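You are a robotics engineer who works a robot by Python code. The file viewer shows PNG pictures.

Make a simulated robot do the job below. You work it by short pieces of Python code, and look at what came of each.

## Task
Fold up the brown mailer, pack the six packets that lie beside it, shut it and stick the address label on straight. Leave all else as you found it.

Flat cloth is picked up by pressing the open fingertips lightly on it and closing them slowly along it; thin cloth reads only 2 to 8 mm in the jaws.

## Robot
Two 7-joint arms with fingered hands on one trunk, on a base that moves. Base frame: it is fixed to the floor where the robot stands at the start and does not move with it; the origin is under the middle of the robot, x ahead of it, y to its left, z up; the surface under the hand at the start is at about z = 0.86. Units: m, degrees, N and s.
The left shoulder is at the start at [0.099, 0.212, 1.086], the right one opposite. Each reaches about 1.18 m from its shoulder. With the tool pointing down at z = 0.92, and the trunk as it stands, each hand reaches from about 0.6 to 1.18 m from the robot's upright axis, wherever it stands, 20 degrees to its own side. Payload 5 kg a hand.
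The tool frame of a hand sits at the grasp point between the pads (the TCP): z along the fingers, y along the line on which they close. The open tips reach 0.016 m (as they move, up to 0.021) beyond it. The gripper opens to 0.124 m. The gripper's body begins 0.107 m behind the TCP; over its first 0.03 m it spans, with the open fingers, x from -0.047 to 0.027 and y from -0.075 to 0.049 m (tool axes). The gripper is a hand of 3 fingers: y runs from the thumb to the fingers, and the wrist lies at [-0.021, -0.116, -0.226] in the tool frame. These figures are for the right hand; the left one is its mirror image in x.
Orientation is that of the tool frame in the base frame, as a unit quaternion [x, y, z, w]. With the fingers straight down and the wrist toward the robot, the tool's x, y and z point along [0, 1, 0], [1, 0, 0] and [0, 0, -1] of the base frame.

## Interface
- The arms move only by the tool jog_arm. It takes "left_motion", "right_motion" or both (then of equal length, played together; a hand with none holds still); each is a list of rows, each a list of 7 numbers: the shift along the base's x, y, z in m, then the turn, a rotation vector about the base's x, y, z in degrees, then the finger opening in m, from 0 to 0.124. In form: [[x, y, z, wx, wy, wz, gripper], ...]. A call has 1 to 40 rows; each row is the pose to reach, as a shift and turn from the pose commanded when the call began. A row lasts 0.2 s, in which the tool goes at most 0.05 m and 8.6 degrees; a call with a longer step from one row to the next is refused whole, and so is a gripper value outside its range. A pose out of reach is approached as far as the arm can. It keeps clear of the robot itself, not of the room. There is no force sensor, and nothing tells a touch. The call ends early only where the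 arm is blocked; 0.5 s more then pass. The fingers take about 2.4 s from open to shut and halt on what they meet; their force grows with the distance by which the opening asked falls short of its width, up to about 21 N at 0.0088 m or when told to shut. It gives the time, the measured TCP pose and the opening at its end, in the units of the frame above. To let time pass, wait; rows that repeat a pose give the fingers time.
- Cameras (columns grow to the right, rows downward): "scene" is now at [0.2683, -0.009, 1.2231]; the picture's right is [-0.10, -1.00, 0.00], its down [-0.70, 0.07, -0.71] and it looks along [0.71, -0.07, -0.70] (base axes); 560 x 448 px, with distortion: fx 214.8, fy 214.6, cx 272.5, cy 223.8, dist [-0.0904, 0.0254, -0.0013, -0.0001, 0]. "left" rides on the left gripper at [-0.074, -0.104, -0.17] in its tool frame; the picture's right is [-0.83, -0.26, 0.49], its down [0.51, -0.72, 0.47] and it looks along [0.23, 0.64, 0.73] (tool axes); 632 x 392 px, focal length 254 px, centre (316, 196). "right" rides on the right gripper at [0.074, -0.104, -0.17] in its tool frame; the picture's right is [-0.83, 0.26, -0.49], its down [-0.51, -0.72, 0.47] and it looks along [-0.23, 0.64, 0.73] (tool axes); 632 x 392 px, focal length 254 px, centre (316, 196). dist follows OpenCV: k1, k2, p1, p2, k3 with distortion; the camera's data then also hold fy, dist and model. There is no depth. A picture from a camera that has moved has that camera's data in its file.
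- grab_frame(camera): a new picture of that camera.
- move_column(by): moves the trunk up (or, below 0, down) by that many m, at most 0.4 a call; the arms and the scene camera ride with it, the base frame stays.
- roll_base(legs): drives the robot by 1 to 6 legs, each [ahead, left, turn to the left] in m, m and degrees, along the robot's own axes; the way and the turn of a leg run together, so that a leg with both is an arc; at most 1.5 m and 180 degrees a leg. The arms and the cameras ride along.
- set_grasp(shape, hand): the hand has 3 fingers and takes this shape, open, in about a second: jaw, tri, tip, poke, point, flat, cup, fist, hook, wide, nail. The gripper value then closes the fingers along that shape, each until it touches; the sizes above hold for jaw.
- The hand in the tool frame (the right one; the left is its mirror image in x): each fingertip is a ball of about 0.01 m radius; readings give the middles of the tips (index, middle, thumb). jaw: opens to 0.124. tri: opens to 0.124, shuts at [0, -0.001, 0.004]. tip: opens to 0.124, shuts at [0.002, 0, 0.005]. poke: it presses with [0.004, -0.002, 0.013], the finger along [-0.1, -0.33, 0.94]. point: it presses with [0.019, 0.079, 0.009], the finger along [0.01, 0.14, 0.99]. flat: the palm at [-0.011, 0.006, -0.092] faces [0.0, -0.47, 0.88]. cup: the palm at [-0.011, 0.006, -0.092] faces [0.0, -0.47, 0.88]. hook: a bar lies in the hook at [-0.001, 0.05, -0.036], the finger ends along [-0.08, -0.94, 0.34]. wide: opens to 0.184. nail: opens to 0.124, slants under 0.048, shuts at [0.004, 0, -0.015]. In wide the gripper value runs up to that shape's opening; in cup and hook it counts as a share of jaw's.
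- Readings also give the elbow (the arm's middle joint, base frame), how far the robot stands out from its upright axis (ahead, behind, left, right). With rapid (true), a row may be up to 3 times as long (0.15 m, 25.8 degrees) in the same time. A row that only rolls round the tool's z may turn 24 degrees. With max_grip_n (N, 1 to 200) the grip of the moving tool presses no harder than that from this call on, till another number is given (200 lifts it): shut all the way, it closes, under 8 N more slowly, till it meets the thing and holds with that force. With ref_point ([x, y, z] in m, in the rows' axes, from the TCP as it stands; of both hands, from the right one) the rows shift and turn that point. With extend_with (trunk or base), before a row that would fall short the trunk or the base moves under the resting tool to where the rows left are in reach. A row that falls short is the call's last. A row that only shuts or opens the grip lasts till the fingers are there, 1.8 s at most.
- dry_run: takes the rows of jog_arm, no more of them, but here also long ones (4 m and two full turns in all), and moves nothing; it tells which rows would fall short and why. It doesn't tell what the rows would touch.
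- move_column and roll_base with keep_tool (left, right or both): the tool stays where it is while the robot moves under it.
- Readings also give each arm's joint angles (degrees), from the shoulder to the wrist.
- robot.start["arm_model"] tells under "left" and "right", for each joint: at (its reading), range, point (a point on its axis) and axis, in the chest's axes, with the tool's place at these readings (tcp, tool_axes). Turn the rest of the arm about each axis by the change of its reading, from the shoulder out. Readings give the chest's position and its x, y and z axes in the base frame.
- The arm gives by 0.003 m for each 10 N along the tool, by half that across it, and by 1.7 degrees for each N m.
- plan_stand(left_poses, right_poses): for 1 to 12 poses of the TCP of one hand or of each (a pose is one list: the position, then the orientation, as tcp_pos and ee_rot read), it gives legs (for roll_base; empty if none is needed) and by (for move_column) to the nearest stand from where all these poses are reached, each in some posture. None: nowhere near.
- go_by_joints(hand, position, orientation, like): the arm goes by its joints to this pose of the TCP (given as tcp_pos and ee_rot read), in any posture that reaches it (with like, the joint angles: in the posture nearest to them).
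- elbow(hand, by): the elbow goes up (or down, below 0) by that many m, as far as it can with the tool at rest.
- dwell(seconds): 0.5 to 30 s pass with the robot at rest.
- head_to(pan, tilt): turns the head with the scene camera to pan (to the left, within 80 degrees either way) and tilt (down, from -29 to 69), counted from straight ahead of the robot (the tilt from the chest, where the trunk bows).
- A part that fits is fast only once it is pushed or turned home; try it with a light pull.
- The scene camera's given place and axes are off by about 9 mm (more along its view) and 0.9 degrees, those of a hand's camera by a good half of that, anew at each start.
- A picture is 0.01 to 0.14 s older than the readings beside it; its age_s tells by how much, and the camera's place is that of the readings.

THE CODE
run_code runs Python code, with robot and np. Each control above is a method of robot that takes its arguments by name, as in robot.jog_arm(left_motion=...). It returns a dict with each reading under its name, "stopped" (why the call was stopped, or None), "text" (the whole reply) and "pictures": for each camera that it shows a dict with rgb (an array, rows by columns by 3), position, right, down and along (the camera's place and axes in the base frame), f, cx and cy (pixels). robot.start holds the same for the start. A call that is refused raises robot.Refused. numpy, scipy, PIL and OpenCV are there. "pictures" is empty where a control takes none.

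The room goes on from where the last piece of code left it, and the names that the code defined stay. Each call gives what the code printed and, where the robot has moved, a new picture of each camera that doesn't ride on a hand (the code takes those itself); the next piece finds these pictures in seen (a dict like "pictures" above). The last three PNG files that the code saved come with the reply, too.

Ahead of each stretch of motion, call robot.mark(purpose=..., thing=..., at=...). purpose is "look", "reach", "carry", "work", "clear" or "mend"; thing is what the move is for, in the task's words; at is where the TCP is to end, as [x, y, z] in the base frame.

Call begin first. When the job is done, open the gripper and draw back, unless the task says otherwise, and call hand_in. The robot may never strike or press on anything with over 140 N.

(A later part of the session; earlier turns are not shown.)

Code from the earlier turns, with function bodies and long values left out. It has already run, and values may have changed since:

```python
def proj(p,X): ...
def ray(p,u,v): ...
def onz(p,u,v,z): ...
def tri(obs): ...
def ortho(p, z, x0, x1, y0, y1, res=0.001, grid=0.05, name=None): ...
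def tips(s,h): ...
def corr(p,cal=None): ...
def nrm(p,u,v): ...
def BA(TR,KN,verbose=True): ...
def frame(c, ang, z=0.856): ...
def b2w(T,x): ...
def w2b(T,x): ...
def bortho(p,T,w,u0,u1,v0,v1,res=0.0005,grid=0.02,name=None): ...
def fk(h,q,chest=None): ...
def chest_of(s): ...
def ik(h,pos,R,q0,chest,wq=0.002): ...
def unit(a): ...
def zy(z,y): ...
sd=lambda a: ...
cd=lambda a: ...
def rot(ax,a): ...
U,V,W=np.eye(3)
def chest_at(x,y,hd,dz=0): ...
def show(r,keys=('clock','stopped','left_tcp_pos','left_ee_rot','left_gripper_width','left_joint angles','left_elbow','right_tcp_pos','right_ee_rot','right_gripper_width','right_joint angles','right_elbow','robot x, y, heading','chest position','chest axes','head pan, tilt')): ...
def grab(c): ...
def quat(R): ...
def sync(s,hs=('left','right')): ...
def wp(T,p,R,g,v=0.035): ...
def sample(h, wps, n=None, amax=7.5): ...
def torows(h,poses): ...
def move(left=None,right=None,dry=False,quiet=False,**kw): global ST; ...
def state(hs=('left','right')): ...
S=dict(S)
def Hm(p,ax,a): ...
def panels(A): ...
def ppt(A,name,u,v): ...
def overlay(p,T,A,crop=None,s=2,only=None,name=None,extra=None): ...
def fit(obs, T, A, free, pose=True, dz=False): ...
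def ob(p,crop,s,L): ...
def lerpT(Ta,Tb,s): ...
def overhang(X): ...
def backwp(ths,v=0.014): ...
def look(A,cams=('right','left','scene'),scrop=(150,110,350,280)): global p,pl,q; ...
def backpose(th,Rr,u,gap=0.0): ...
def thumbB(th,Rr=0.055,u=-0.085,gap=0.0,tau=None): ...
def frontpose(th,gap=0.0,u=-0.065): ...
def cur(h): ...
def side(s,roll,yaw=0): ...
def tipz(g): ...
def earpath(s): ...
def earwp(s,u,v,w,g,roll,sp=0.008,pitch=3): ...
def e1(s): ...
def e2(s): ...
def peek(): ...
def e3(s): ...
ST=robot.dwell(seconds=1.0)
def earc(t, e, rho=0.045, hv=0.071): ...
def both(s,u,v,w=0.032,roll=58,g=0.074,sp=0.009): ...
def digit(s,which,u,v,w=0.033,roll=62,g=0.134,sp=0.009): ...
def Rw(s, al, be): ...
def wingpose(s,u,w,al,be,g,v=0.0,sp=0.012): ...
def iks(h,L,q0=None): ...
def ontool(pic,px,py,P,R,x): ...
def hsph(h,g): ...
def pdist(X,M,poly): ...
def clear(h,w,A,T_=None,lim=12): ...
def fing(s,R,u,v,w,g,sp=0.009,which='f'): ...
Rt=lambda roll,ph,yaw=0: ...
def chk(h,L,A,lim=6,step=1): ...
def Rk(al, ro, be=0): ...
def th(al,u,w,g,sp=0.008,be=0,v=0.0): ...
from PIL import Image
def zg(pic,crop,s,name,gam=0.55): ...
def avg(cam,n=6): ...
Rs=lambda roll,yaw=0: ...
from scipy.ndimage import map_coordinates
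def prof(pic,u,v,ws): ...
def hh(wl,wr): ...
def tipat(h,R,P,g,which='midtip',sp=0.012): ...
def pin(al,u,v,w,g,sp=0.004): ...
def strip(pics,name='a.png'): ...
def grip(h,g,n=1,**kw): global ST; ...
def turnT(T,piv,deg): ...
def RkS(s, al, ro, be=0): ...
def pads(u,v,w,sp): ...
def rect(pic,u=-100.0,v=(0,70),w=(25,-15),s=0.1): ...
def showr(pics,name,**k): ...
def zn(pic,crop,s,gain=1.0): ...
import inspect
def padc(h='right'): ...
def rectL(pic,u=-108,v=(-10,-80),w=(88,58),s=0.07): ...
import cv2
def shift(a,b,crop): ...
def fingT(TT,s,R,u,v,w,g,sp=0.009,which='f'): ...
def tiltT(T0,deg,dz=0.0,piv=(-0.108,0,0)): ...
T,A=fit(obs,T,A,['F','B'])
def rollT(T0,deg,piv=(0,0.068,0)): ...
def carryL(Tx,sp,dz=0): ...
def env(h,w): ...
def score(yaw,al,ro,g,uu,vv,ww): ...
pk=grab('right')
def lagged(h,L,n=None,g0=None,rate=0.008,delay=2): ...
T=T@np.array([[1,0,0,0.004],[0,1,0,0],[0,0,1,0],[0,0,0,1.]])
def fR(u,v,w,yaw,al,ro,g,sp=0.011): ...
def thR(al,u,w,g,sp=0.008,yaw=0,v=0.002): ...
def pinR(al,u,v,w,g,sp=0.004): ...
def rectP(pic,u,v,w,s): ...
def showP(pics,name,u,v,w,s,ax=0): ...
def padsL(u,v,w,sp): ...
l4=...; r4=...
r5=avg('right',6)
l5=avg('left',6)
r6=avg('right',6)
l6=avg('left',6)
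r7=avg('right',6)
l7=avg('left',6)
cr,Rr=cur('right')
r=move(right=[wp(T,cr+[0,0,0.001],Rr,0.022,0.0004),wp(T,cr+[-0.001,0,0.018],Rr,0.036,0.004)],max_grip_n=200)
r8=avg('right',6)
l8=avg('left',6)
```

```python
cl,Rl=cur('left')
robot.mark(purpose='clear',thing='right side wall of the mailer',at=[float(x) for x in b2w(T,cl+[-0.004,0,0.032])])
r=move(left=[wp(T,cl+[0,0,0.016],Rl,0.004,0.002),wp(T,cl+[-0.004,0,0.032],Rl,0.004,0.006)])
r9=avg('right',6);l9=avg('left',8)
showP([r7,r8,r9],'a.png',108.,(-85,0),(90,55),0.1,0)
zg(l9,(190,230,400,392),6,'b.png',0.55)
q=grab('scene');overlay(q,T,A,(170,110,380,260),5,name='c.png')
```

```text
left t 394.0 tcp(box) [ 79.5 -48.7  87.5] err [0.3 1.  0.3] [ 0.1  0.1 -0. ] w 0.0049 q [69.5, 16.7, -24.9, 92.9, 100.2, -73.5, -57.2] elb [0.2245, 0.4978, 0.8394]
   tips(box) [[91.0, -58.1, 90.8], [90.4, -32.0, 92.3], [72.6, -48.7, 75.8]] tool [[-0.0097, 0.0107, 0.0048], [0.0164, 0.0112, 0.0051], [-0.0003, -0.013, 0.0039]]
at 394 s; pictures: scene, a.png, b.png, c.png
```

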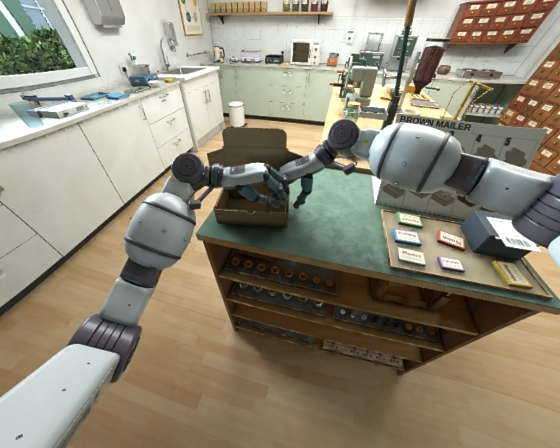

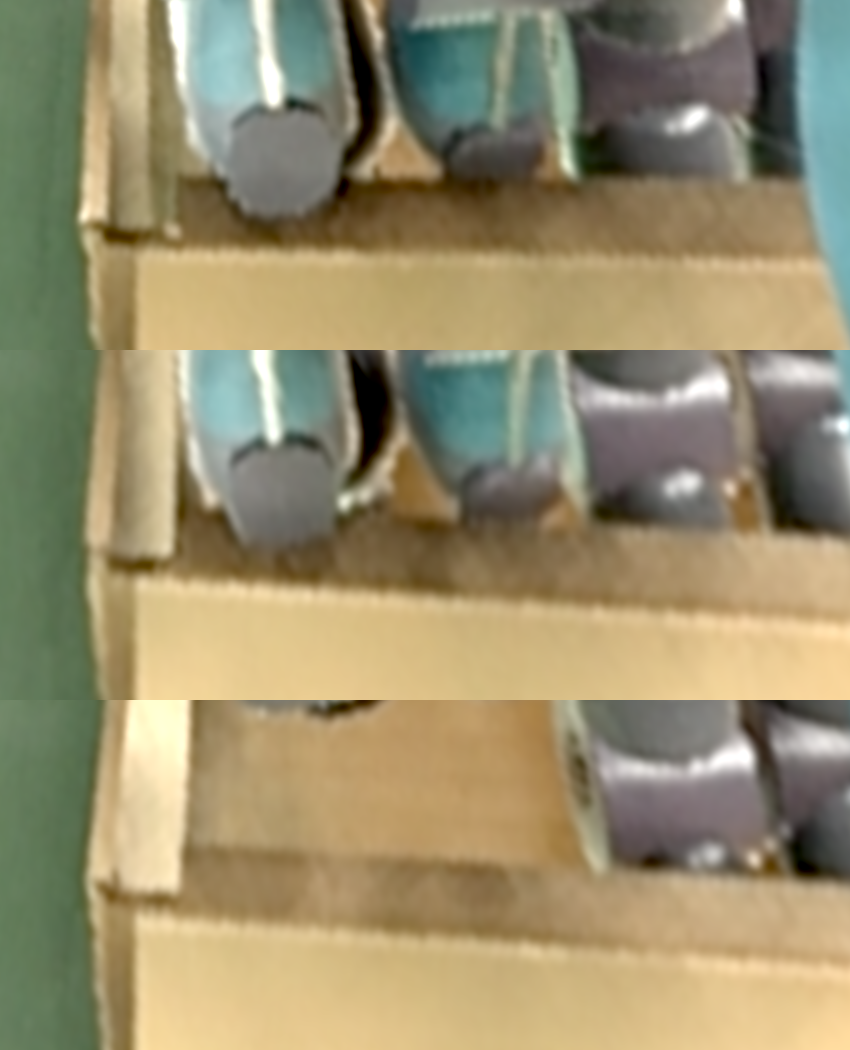

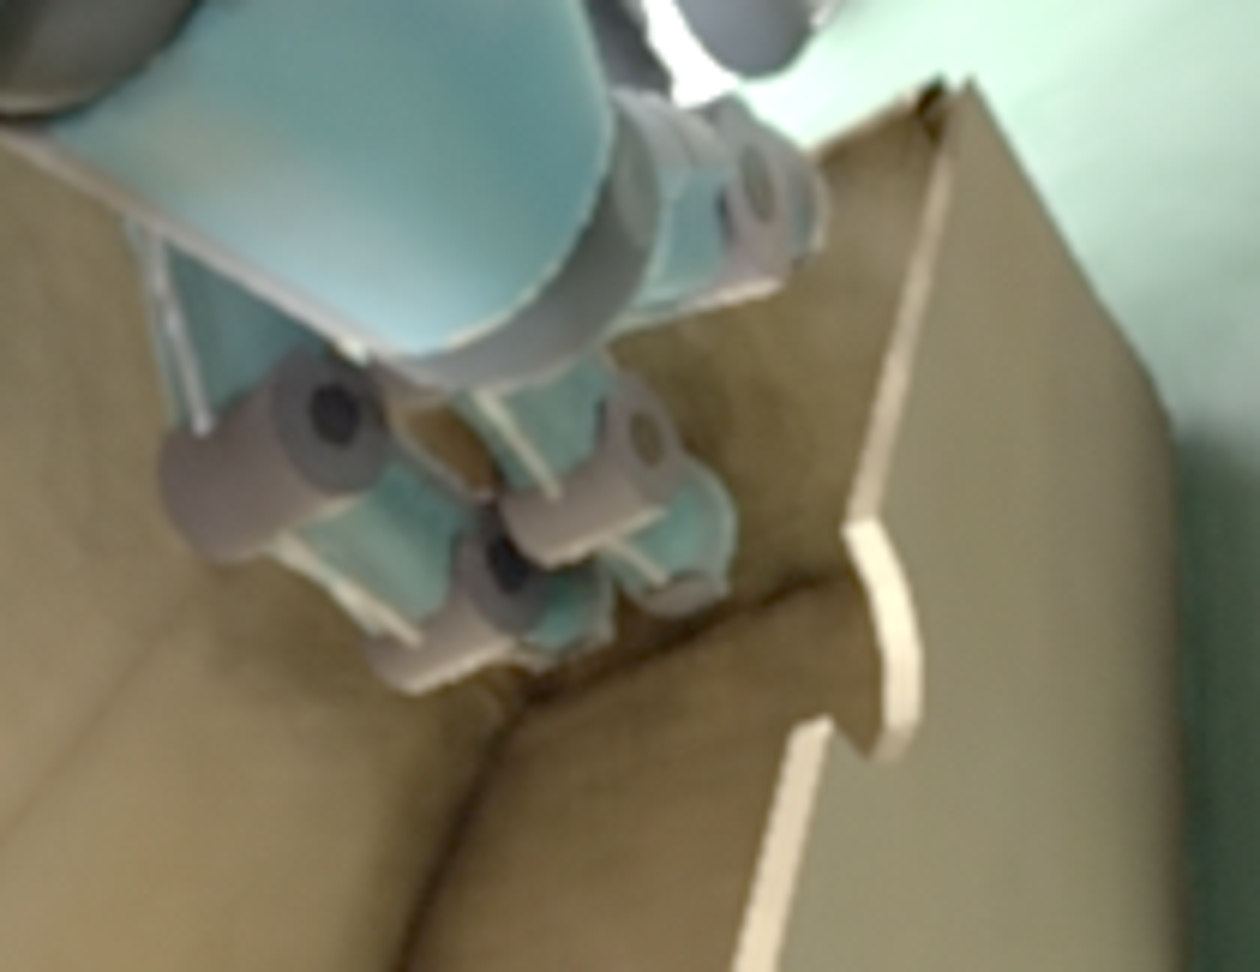

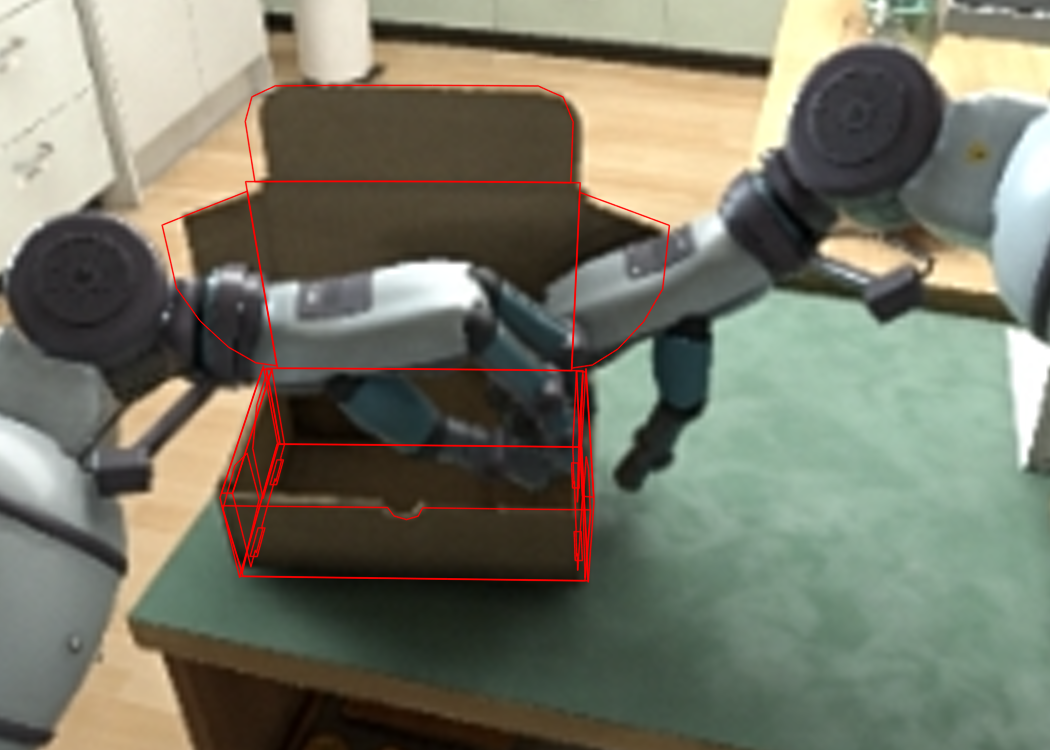

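```python
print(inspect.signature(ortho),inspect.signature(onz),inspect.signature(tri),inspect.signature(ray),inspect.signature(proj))
def orthoW(pic,x,y,z,s,name=None,gam=0.8,grid=0.05,c=True):
    ref=corr(pic) if c else pic
    xs=np.arange(x[1],x[0],-s);ys=np.arange(y[1],y[0],-s);Y,X=np.meshgrid(ys,xs)
    Pw=np.stack([X,Y,np.full_like(X,z)],-1).reshape(-1,3);P=np.array(proj(ref,Pw))
    im=np.stack([map_coordinates(pic['rgb'][...,k].astype(float),[P[:,1],P[:,0]],order=3) for k in range(3)],-1).reshape(*X.shape,3)
    front=((Pw-np.array(ref['position']))@np.array(ref['along'])>0.02).reshape(X.shape);im[~front]=0
    im=np.ascontiguousarray(((im.clip(0,255)/255)**gam*255).astype('uint8'))
    if grid:
        for gx in np.arange(np.ceil(x[0]/grid)*grid,x[1],grid):
            for gy in np.arange(np.ceil(y[0]/grid)*grid,y[1],grid):
                cv2.drawMarker(im,(int(round((y[1]-gy)/s)),int(round((x[1]-gx)/s))),(255,0,255),cv2.MARKER_CROSS,9,1)
    if name: Image.fromarray(im).save(name)
    return im
qs=avg('scene',12)
orthoW(qs,(0.52,0.82),(-0.54,-0.09),0.874,0.0004,'a.png')
orthoW(pk,(0.52,0.82),(-0.54,-0.09),0.874,0.0004,'b.png');zg(qs,(370,195,560,305),6,'c.png',0.85)
```

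```text
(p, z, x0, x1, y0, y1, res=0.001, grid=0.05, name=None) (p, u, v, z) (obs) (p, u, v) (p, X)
at 394 s; pictures: a.png, b.png, c.png
```

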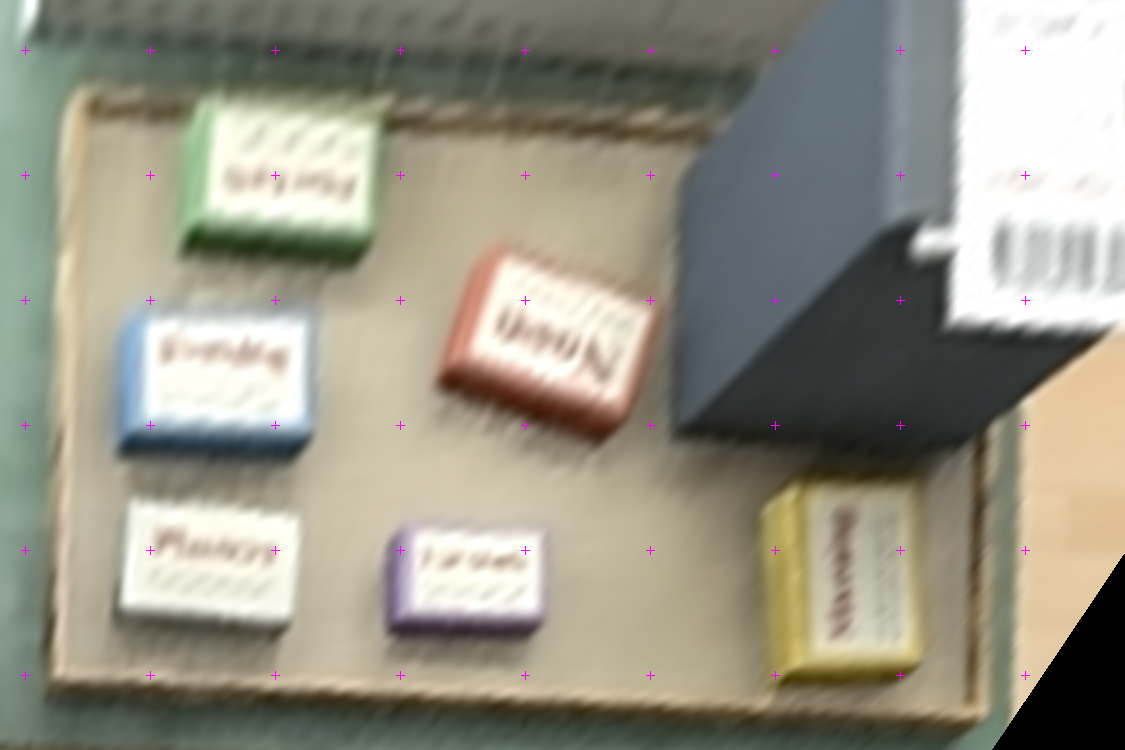

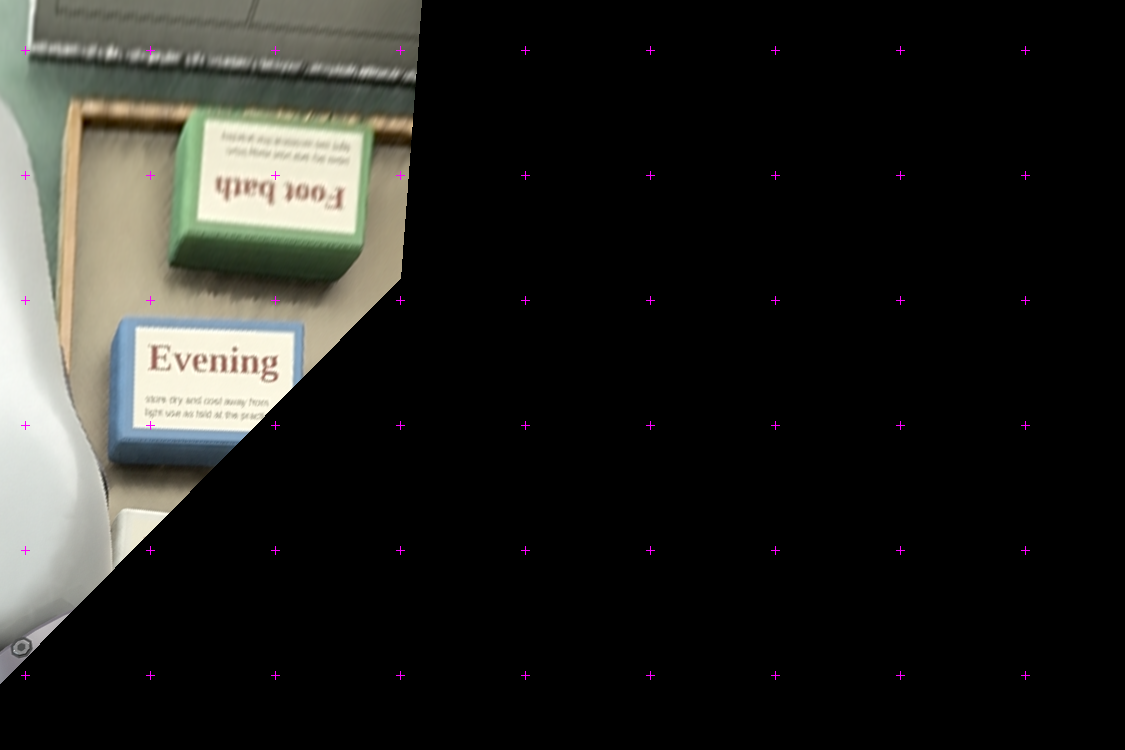

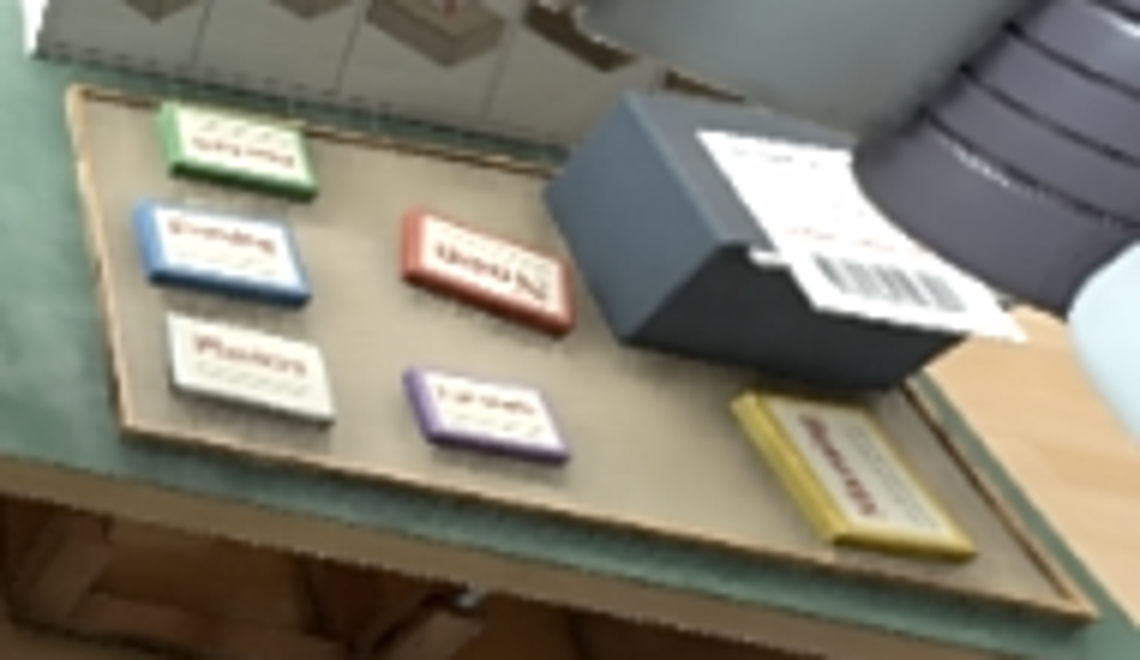

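```python
def Rg(head,tilt=4,al=89): return frame((0,0),head,0)[:3,:3]@rot(U,tilt)@RkS(1,al,90)
def W_(p,R,g,sp=0.035): return (np.array(p,float),R,g,sp)
obs=ob(q,(170,110,380,260),5,[(240,568,'base',-108,-67),(586,581,'base',108,-67),(221,494,'F',-106,-131),(262,184,'lid',-98.5,262),(590,195,'lid',98.5,262),(183,219,'dL',-153,237)])
T,A=fit(obs,T,A,['F','B']);A.update(sR=90,iR=90)
cl,Rl=cur('left');cr,Rr=cur('right');print(cl*1000,cr*1000)
LL=[wp(T,(0.02,-0.065,0.115),RkS(-1,44,72,2),0.004,0.025),wp(T,(-0.12,-0.05,0.135),RkS(-1,32,30),0.02,0.035),wp(T,(-0.205,0.02,0.145),RkS(-1,20,0),0.04,0.03)]
LR=[wp(T,cr+[-0.001,0,0.03],Rr,0.038,0.01),wp(T,cr+[0.002,-0.004,0.072],Rr,0.045,0.02),W_((0.725,0.06,0.995),Rg(4,3,86),0.075,0.04),W_((0.738,-0.13,0.985),Rg(-3),0.092,0.04),W_((0.745,-0.2,0.94),Rg(-4),0.092,0.025)]
n=max(sample('left',LL),sample('right',LR));print(n)
chk('left',LL,A,lim=8);print('--');chk('right',LR,A,lim=7)
print([hh(a,b)[2] for a,b in zip(sample('left',LL,n),sample('right',LR,n))][:8],[min(env('right',w).items(),key=lambda t:t[1][1]) for w in sample('right',LR,n)][-6:])
move(left=LL,right=LR,dry=True);iks('right',LR)
```

```text
pose [696.  291.1   7.2 859.5] {'F': 82.6, 'B': 92.9} res [0.3, -1.0, -0.1, 1.0, 0.3, 0.1, -0.5, -0.6, 0.8, -0.3, -1.0, 0.3]
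[ 79.10471071 -47.07168112  87.22444559] [102.14108026   6.60698954  36.4708246 ]
17
--
[7, 13, 22, 34, 49, 89, 136, 185] [('board', ('palm', 51)), ('board', ('palm', 50)), ('board', ('palm', 47)), ('board', ('palm', 43)), ('board', ('wrist', 38)), ('board', ('wrist', 33))]
17 rows: every row is in reach
left fingertips at the last pose, as now bent (base frame): [[0.701, 0.49, 1.011], [0.701, 0.499, 0.988], [0.676, 0.491, 1.003]]
right fingertips at the last pose, as now bent (base frame): [[0.74, -0.173, 0.935], [0.763, -0.175, 0.937], [0.744, -0.23, 0.936]]
[112.  47. -82.  91. -64.  58. 131.] 0.0 0.0 elb [ 0.53 -0.32  1.13] wrist(box) [206.  36. 235.]
[115.  48. -81.  93. -63.  60. 133.] 0.0 0.0 elb [ 0.53 -0.32  1.15] wrist(box) [209.  32. 277.]
[117.  60. -81.  99. -66.  63. 136.] 0.0 0.0 elb [ 0.47 -0.42  1.17] wrist(box) [329.   6. 312.]
[116.  76. -80.  98. -64.  67. 127.] 0.0 0.0 elb [ 0.38 -0.51  1.17] wrist(box) [509. -18. 307.]
[113.  80. -82.  94. -61.  66. 118.] 0.0 0.0 elb [ 0.35 -0.52  1.17] wrist(box) [579. -22. 262.]
at 394 s; pictures: scene
```

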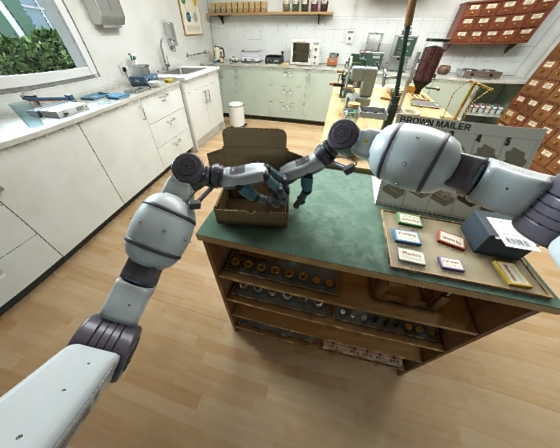

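```python
import inspect
robot.mark(purpose='reach',thing='green packet',at=[0.745,-0.2,0.94])
r=move(left=LL,right=LR)
p=avg('right',6);pl=avg('left',4);q=avg('scene',6)
Image.fromarray(p['rgb'].astype('uint8')).resize((1264,784),Image.BICUBIC).save('a.png')
orthoW(p,(0.52,0.82),(-0.5,-0.09),0.872,0.0004,'b.png')
Image.fromarray(pl['rgb'].astype('uint8')).resize((1264,784),Image.BICUBIC).save('c.png')
```

```text
left t 398.6 tcp(box) [-204.4   19.5  145.4] err [ 0.6 -0.5  0.4] [ 0.1 -0.2 -0.1] w 0.0388 q [70.2, 36.5, -16.9, 85.6, 99.2, -63.3, 26.4] elb [0.1408, 0.6333, 0.9006]
   tips(box) [[-196.5, 48.5, 150.3], [-205.6, 48.4, 128.4], [-200.0, -11.8, 144.6]] tool [[-0.0072, 0.0291, 0.0057], [0.0165, 0.0289, 0.0046], [-0.0008, -0.0313, 0.0044]]
right t 398.6 tcp(box) [495.7 -13.5  80.8] err [ 2.3 -0.3  0.3] [0.1 0.3 0.1] w 0.092 q [110.5, 80.0, -79.6, 94.1, -61.1, 66.1, 117.6] elb [0.3479, -0.5227, 1.1647]
   tips(box) [[440.7, -11.6, 76.4], [445.1, 12.9, 78.5], [551.3, -23.5, 75.1]] tool [[0.009, 0.0542, 0.005], [-0.0159, 0.0546, 0.0047], [-0.0006, -0.0566, 0.0045]]
at 399 s; pictures: scene, a.png, b.png, c.png
```

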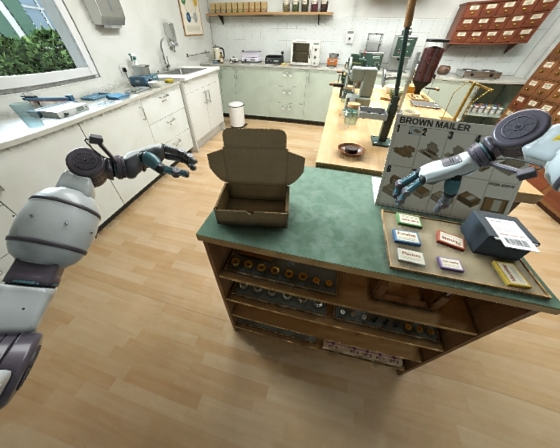

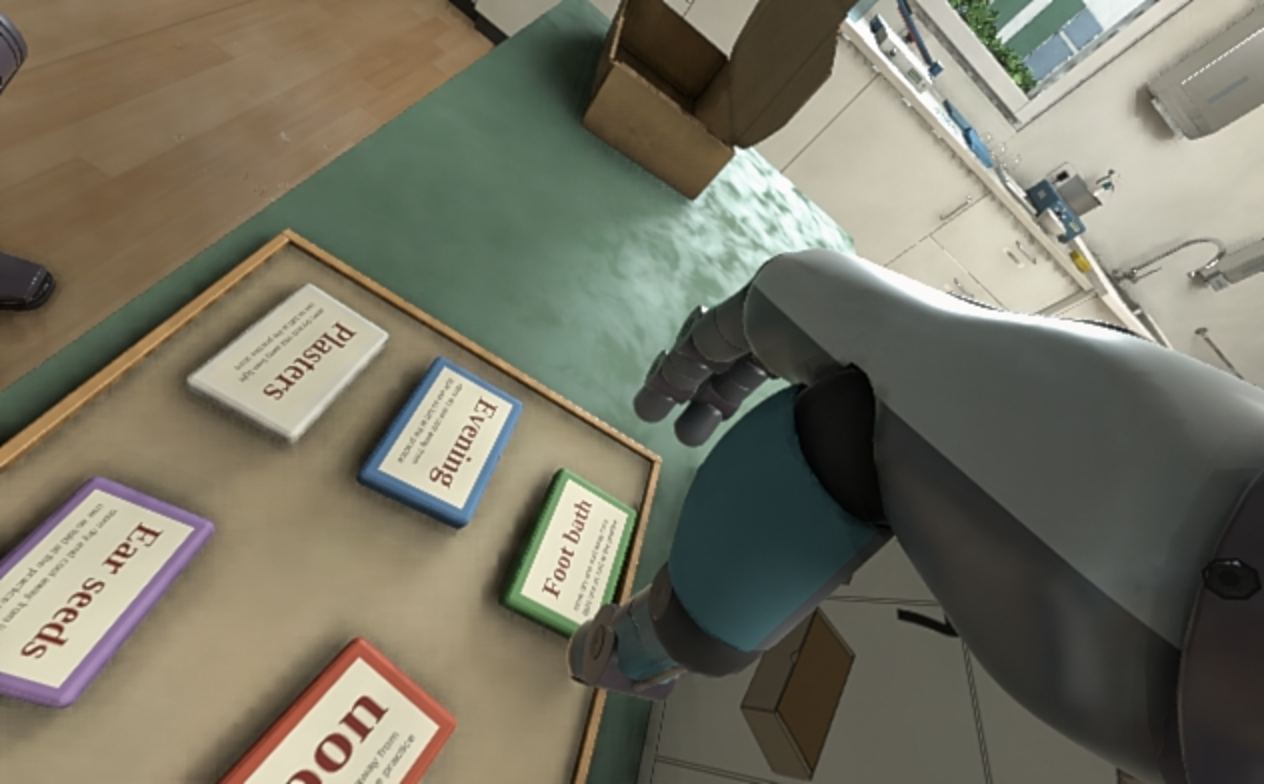

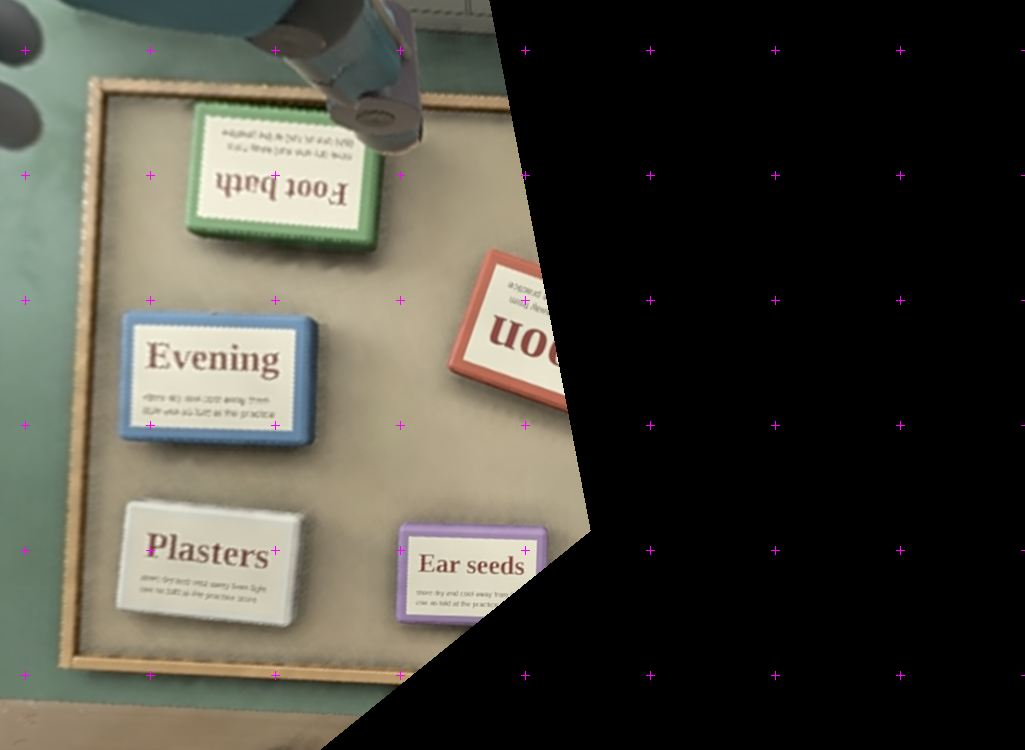

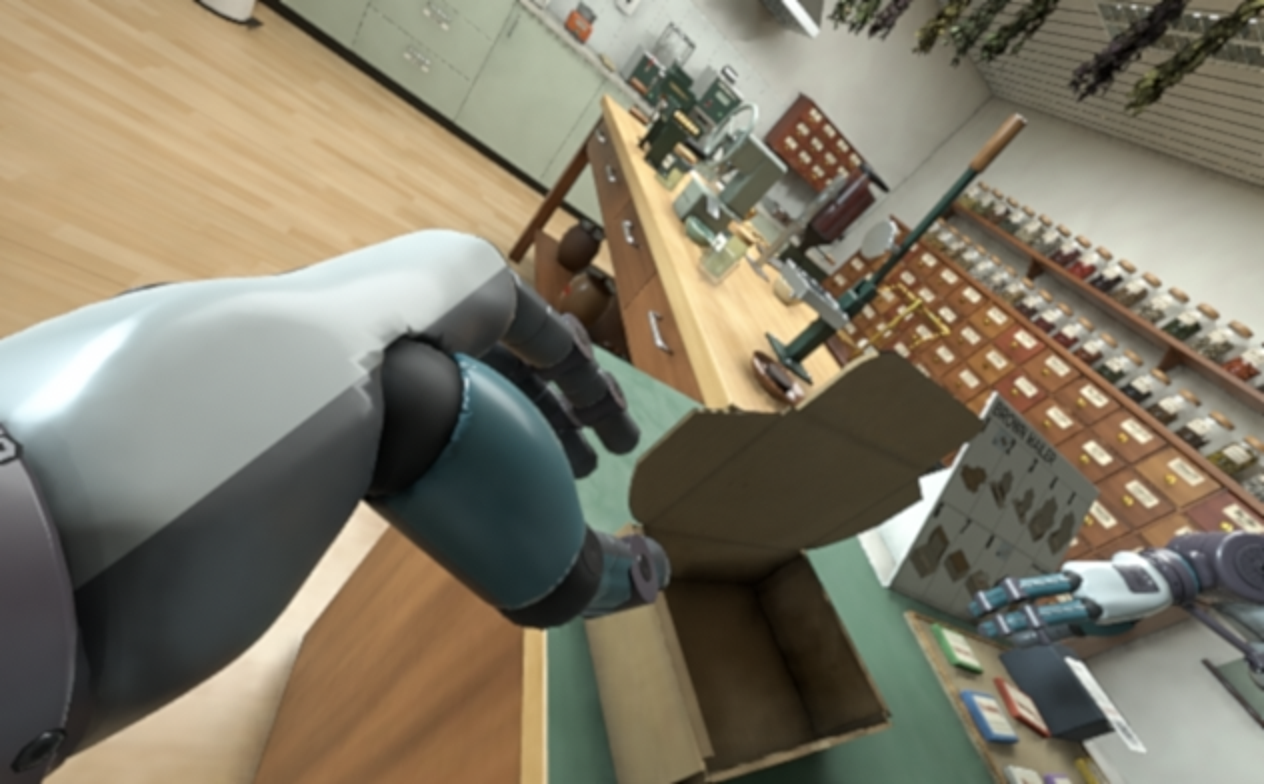

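```python
p_g0=p
for tilt in (0,2,4):
    for al in (89,90):
        w=W_((0.746,-0.204,0.879),Rg(-4,tilt,al),0.092)
        tp=np.array([[0.009,0.0542,0.005],[-0.0159,0.0546,0.0047],[-0.0006,-0.0566,0.0045]])@w[1].T+w[0]
        print(tilt,al,env('right',w),tp.round(4).tolist())
for v,tilt in ((30,10),(30,12),(26,10),(22,10),(30,14)):
    for g in (0.074,0.086):
        w=W_(b2w(T,(0,v/1000,0.022)),Rg(7.2,tilt,89),g)
        print(v,tilt,g,clear('right',w,A,lim=15))
iks('right',[W_((0.746,-0.204,0.879),Rg(-4,2,89),0.092),W_(b2w(T,(0,0.03,0.022)),Rg(7.2,12,89),g),W_(b2w(T,(0,-0.018,0.022)),Rg(7.2,2,89),g)])
print([j['range'] for j in robot.start['arm_model']['right']['joints']] if 'joints' in robot.start['arm_model']['right'] else robot.start['arm_model']['right'])
orthoW(p,(0.71,0.80),(-0.27,-0.11),0.872,0.00015,'a.png',grid=0.01)
```

```text
0 89 {'tray': ('idxtip', -10), 'disp': ('th2', 92), 'board': ('wrist', 1)} [[0.7408, -0.1492, 0.8749], [0.7657, -0.1506, 0.8753], [0.7427, -0.2604, 0.8735]]
0 90 {'tray': ('idxtip', -10), 'disp': ('th2', 93), 'board': ('wrist', 1)} [[0.7408, -0.1493, 0.874], [0.7657, -0.1506, 0.8743], [0.7427, -0.2605, 0.8745]]
2 89 {'tray': ('idxtip', -10), 'disp': ('th2', 92), 'board': ('wrist', 9)} [[0.741, -0.1492, 0.8746], [0.7658, -0.1506, 0.8758], [0.7428, -0.2604, 0.8735]]
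2 90 {'tray': ('idxtip', -10), 'disp': ('th2', 93), 'board': ('wrist', 9)} [[0.741, -0.1493, 0.8737], [0.7658, -0.1507, 0.8749], [0.7428, -0.2605, 0.8745]]
4 89 {'tray': ('idxtip', -10), 'disp': ('th2', 92), 'board': ('wrist', 17)} [[0.7411, -0.1492, 0.8743], [0.7659, -0.1506, 0.8764], [0.743, -0.2604, 0.8736]]
4 90 {'tray': ('idxtip', -10), 'disp': ('th2', 93), 'board': ('wrist', 16)} [[0.7412, -0.1493, 0.8734], [0.766, -0.1507, 0.8754], [0.743, -0.2605, 0.8746]]
30 10 0.074 {'base': ('idxtip', 5), 'B': ('midtip', 8), 'lid': ('wrist', 5), 'tuck': ('wrist', -3), 'dR': ('wrist', 9), 'table': ('idxtip', 4)}
30 10 0.086 {'base': ('idxtip', 5), 'B': ('midtip', 8), 'lid': ('wrist', 5), 'tuck': ('wrist', -3), 'dR': ('wrist', 9), 'table': ('idxtip', 5)}
30 12 0.074 {'base': ('idxtip', 5), 'B': ('midtip', 8), 'lid': ('wrist', 11), 'tuck': ('wrist', 4), 'dR': ('wrist', 15), 'table': ('idxtip', 4)}
30 12 0.086 {'base': ('idxtip', 5), 'B': ('midtip', 8), 'lid': ('wrist', 11), 'tuck': ('wrist', 4), 'dR': ('wrist', 15), 'table': ('idxtip', 4)}
26 10 0.074 {'base': ('idxtip', 5), 'B': ('midtip', 12), 'lid': ('wrist', 9), 'tuck': ('wrist', 1), 'dR': ('wrist', 13), 'table': ('idxtip', 4)}
26 10 0.086 {'base': ('idxtip', 5), 'B': ('midtip', 12), 'lid': ('wrist', 9), 'tuck': ('wrist', 1), 'dR': ('wrist', 13), 'table': ('idxtip', 5)}
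22 10 0.074 {'base': ('idxtip', 5), 'lid': ('wrist', 12), 'tuck': ('wrist', 4), 'table': ('idxtip', 4)}
22 10 0.086 {'base': ('idxtip', 5), 'lid': ('wrist', 12), 'tuck': ('wrist', 4), 'table': ('idxtip', 5)}
30 14 0.074 {'base': ('idxtip', 4), 'B': ('midtip', 8), 'tuck': ('wrist', 10), 'table': ('idxtip', 4)}
30 14 0.086 {'base': ('idxtip', 5), 'B': ('midtip', 8), 'tuck': ('wrist', 10), 'table': ('idxtip', 4)}
[106.  79. -82.  92. -60.  63. 114.] 0.0 0.0 elb [ 0.36 -0.52  1.15] wrist(box) [585. -15. 200.]
[113.  37. -87.  92. -89.  49. 149.] 0.0 0.0 elb [ 0.56 -0.24  1.12] wrist(box) [ 86.  13. 203.]
[112.  37. -86.  94. -82.  54. 151.] 0.0 0.0 elb [ 0.55 -0.24  1.12] wrist(box) [ 86.  -3. 203.]
{'at': [108.48, 57.12, -32.05, 124.88, -108.2, 110.91, -129.92], 'range': [[-66.0, 170.0], [-23.0, 147.0], [-147.0, 147.0], [2.0, 144.0], [-164.0, 164.0], [-115.0, 115.0], [-172.0, 172.0]], 'point': [[0.02, -0.128, 0.0], [0.02, -0.2117, 0.0], [0.0939, -0.3323, 0.0247], [0.2718, -0.6032, 0.1163], [0.2664, -0.5207, 0.2364], [0.2159, -0.3055, 0.4397], [0.2686, -0.3055, 0.4238]], 'axis': [[0.0, -1.0, 0.0], [0.317, 0.0, -0.9484], [0.5149, -0.8398, 0.1721], [-0.8433, -0.4601, 0.2777], [-0.1681, 0.7166, 0.6769], [-0.2216, 0.6417, -0.7343], [0.9573, -0.0003, -0.2892]], 'slides': [False, False, False, False, False, False, False], 'tcp': [0.4426, -0.2843, 0.3261], 'tool_axes': [[0.0003, 1.0, -0.0002], [0.807, -0.0001, 0.5905], [0.5905, -0.0003, -0.807]]}
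at 399 s; pictures: a.png
```

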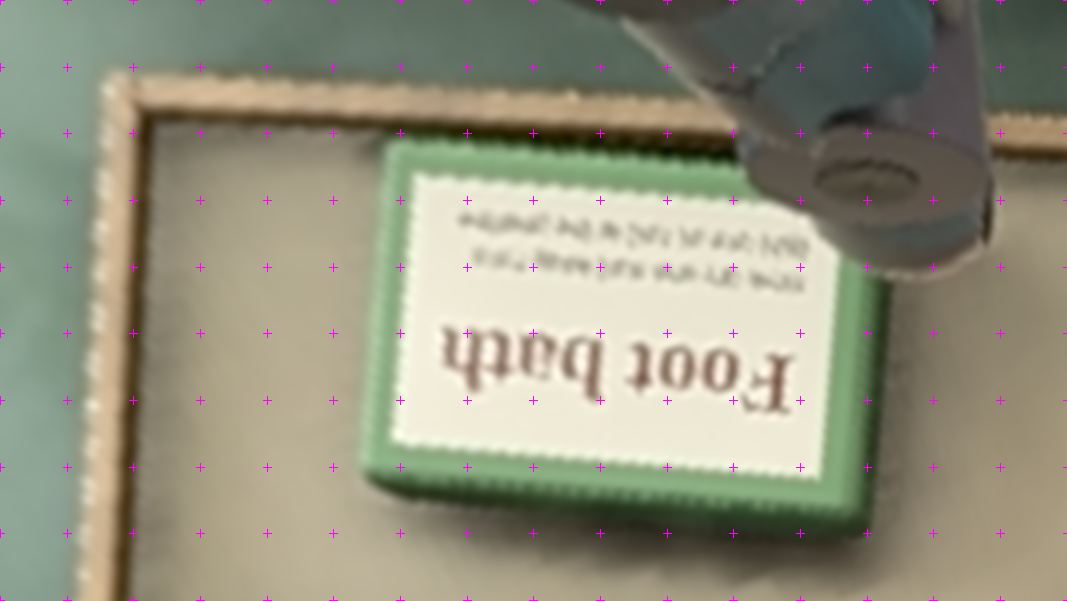

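```python
robot.mark(purpose='reach',thing='green packet',at=[0.746,-0.202,0.879])
r=move(right=[W_((0.7455,-0.2015,0.897),Rg(-4.7,3,89.5),0.092,0.02)])
print(ST['right_tcp_pos'],tips(ST,'right').round(4))
p=avg('right',6)
orthoW(p,(0.71,0.80),(-0.27,-0.11),0.872,0.00015,'a.png',grid=0.01)
orthoW(p,(0.52,0.82),(-0.35,-0.09),0.872,0.0003,'b.png')
Image.fromarray(p['rgb'].astype('uint8')).resize((1264,784),Image.BICUBIC).save('c.png')
```

```text
right t 399.6 tcp(box) [496.3 -13.2  37.4] err [ 1.4 -0.3 -0.1] [-0.2 -0.  -0. ] w 0.092 q [107.1, 79.2, -80.6, 93.1, -61.4, 63.2, 116.7] elb [0.3536, -0.5176, 1.1601]
   tips(box) [[441.4, -10.6, 32.4], [446.2, 13.8, 33.9], [551.8, -24.1, 32.5]] tool [[0.009, 0.0542, 0.005], [-0.0159, 0.0546, 0.0047], [-0.0006, -0.0566, 0.0045]]
[0.7454, -0.2029, 0.8969] [[ 0.7411 -0.1481  0.8919]
 [ 0.7659 -0.1498  0.8934]
 [ 0.7416 -0.2593  0.892 ]]
at 400 s; pictures: scene, a.png, b.png, c.png
```

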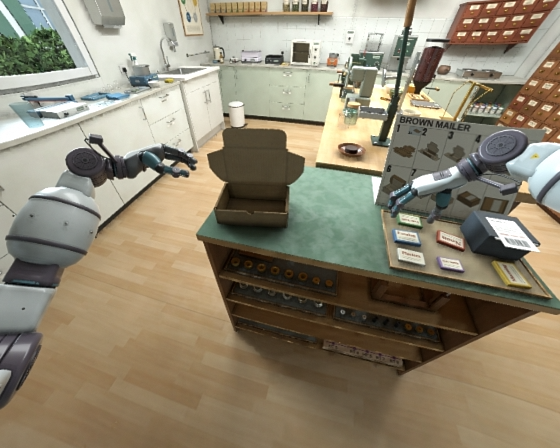

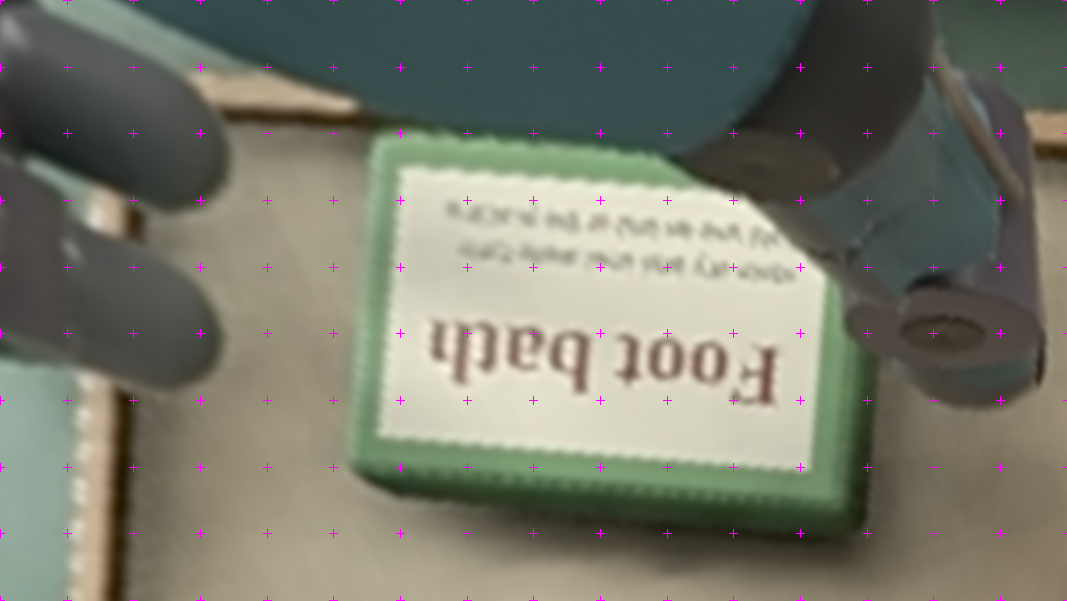

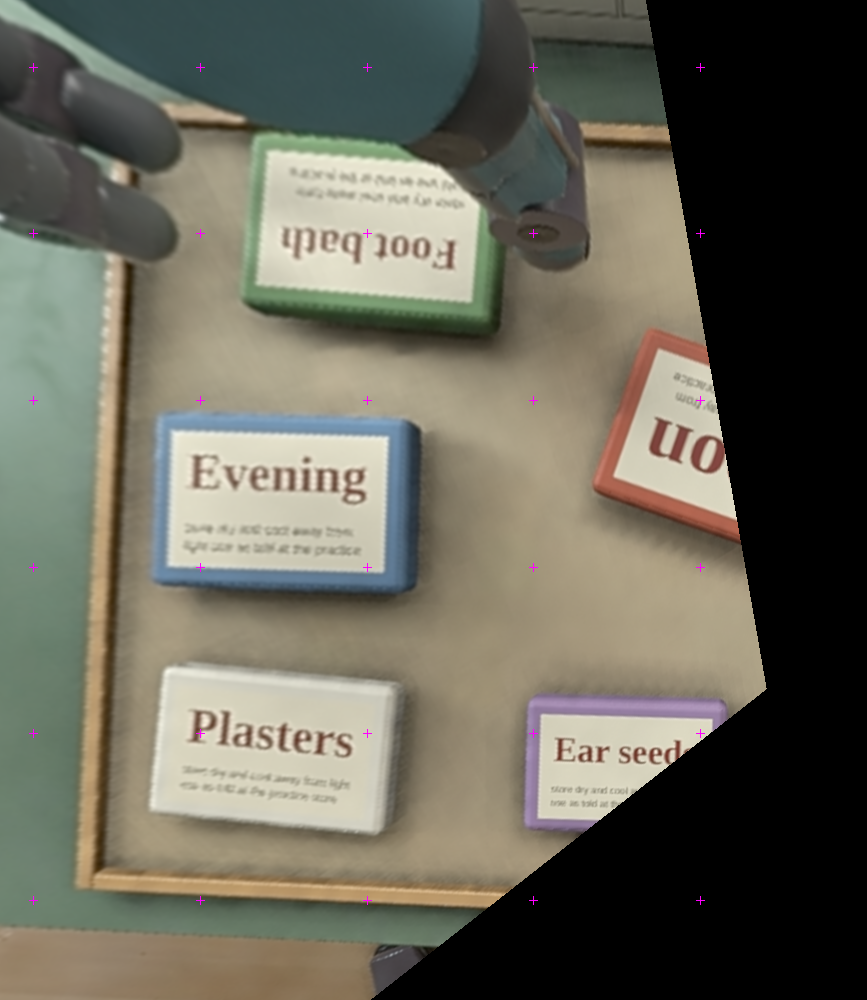

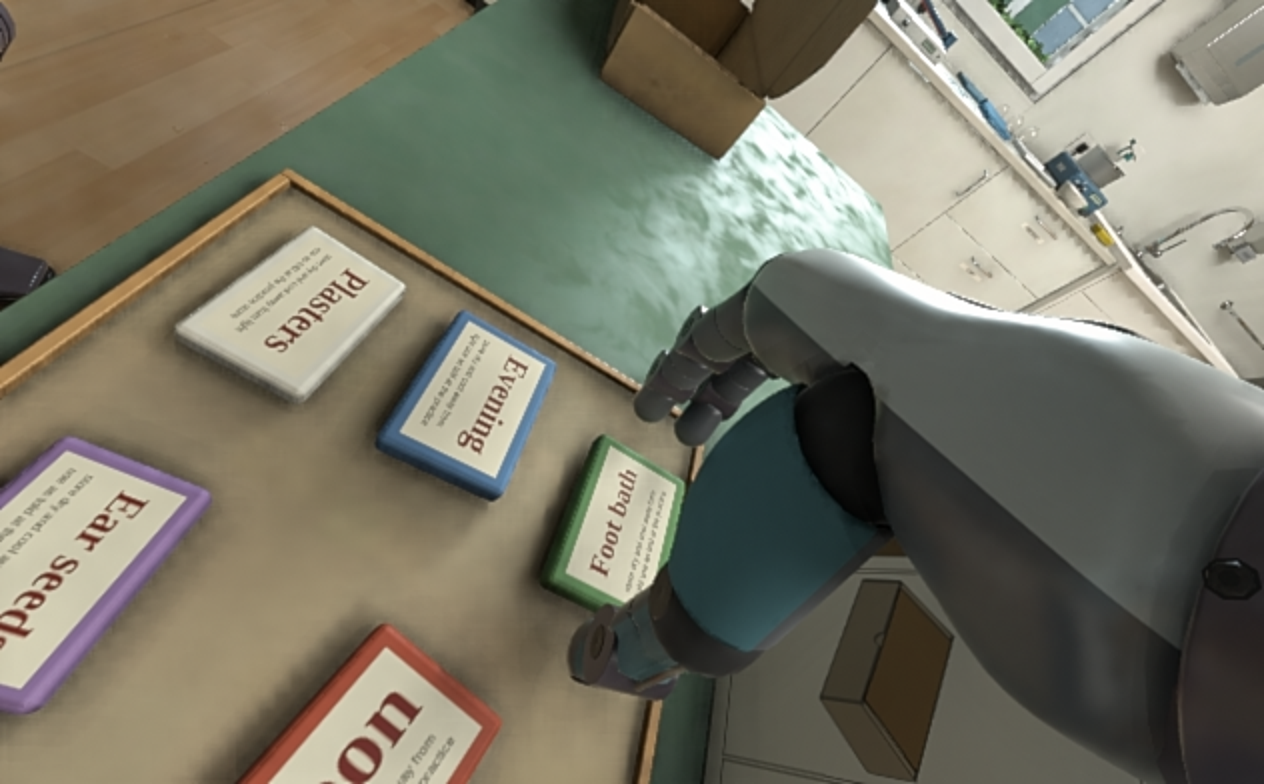

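```python
p_g1=p
def sweep(pa,pb,c,hw=(0.015,0.025),zs=np.arange(0.862,0.888,0.0005)):
    out=[]
    for z in zs:
        a,b=[orthoW(x,(c[0]-hw[0],c[0]+hw[0]),(c[1]-hw[1],c[1]+hw[1]),z,0.0004,grid=0).astype(float).mean(2) for x in (pa,pb)]
        a=a-cv2.GaussianBlur(a,(0,0),6);b=b-cv2.GaussianBlur(b,(0,0),6)
        out.append((a*b).sum()/np.sqrt((a*a).sum()*(b*b).sum()))
    i=np.argmax(out);return round(zs[i],4),round(out[i],2)
qs=avg('scene',8)
for n,c,hw in (('green',(0.745,-0.195),(0.017,0.025)),('blue',(0.67,-0.176),(0.022,0.034)),('white',(0.596,-0.174),(0.02,0.03)),('purple',(0.596,-0.268),(0.014,0.014)),('red',(0.69,-0.29),(0.015,0.012)),('rim',(0.558,-0.128),(0.012,0.012))):
    print(n,sweep(p_g0,p_g1,c,hw),sweep(qs,p_g1,c,hw))
```

```text
green (np.float64(0.888), np.float64(0.82)) (np.float64(0.877), np.float64(0.42))
blue (np.float64(0.888), np.float64(0.81)) (np.float64(0.8775), np.float64(0.45))
white (np.float64(0.8835), np.float64(0.57)) (np.float64(0.876), np.float64(0.24))
purple (np.float64(0.87), np.float64(0.22)) (np.float64(0.8755), np.float64(0.31))
red (np.float64(0.8845), np.float64(0.37)) (np.float64(0.878), np.float64(0.51))
rim (np.float64(0.8665), np.float64(0.87)) (np.float64(0.8695), np.float64(0.43))
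at 400 s; pictures: none, as the robot has not moved
```

```python
robot.mark(purpose='reach',thing='green packet',at=[0.7455,-0.2015,0.880])
r=move(right=[W_((0.7455,-0.2010,0.880),Rg(-4.7,3,89.5),0.088,0.007)])
print(ST['right_tcp_pos'],tips(ST,'right').round(4))
p=avg('right',6);pl=avg('left',6)
orthoW(p,(0.71,0.80),(-0.28,-0.11),0.872,0.00015,'a.png',grid=0.01)
zg(p,(250,160,390,370),5,'b.png',0.8)
zg(pl,(450,280,560,380),9,'c.png',0.8)
```

```text
right t 400.6 tcp(box) [497.8 -13.5  22.1] err [ 3.3 -0.6  1.6] [-0.2 -0.1 -0.2] w 0.0879 q [109.4, 79.1, -84.8, 92.9, -60.7, 61.4, 115.7] elb [0.3536, -0.519, 1.156]
   tips(box) [[443.3, -10.5, 16.6], [449.0, 13.7, 17.5], [551.7, -24.9, 18.4]] tool [[0.0088, 0.0539, 0.0054], [-0.0161, 0.0534, 0.0057], [-0.0001, -0.0551, 0.0034]]
[0.7453, -0.2044, 0.8816] [[ 0.7414 -0.1499  0.8761]
 [ 0.7662 -0.1526  0.877 ]
 [ 0.7408 -0.2593  0.8779]]
at 401 s; pictures: scene, a.png, b.png, c.png
```

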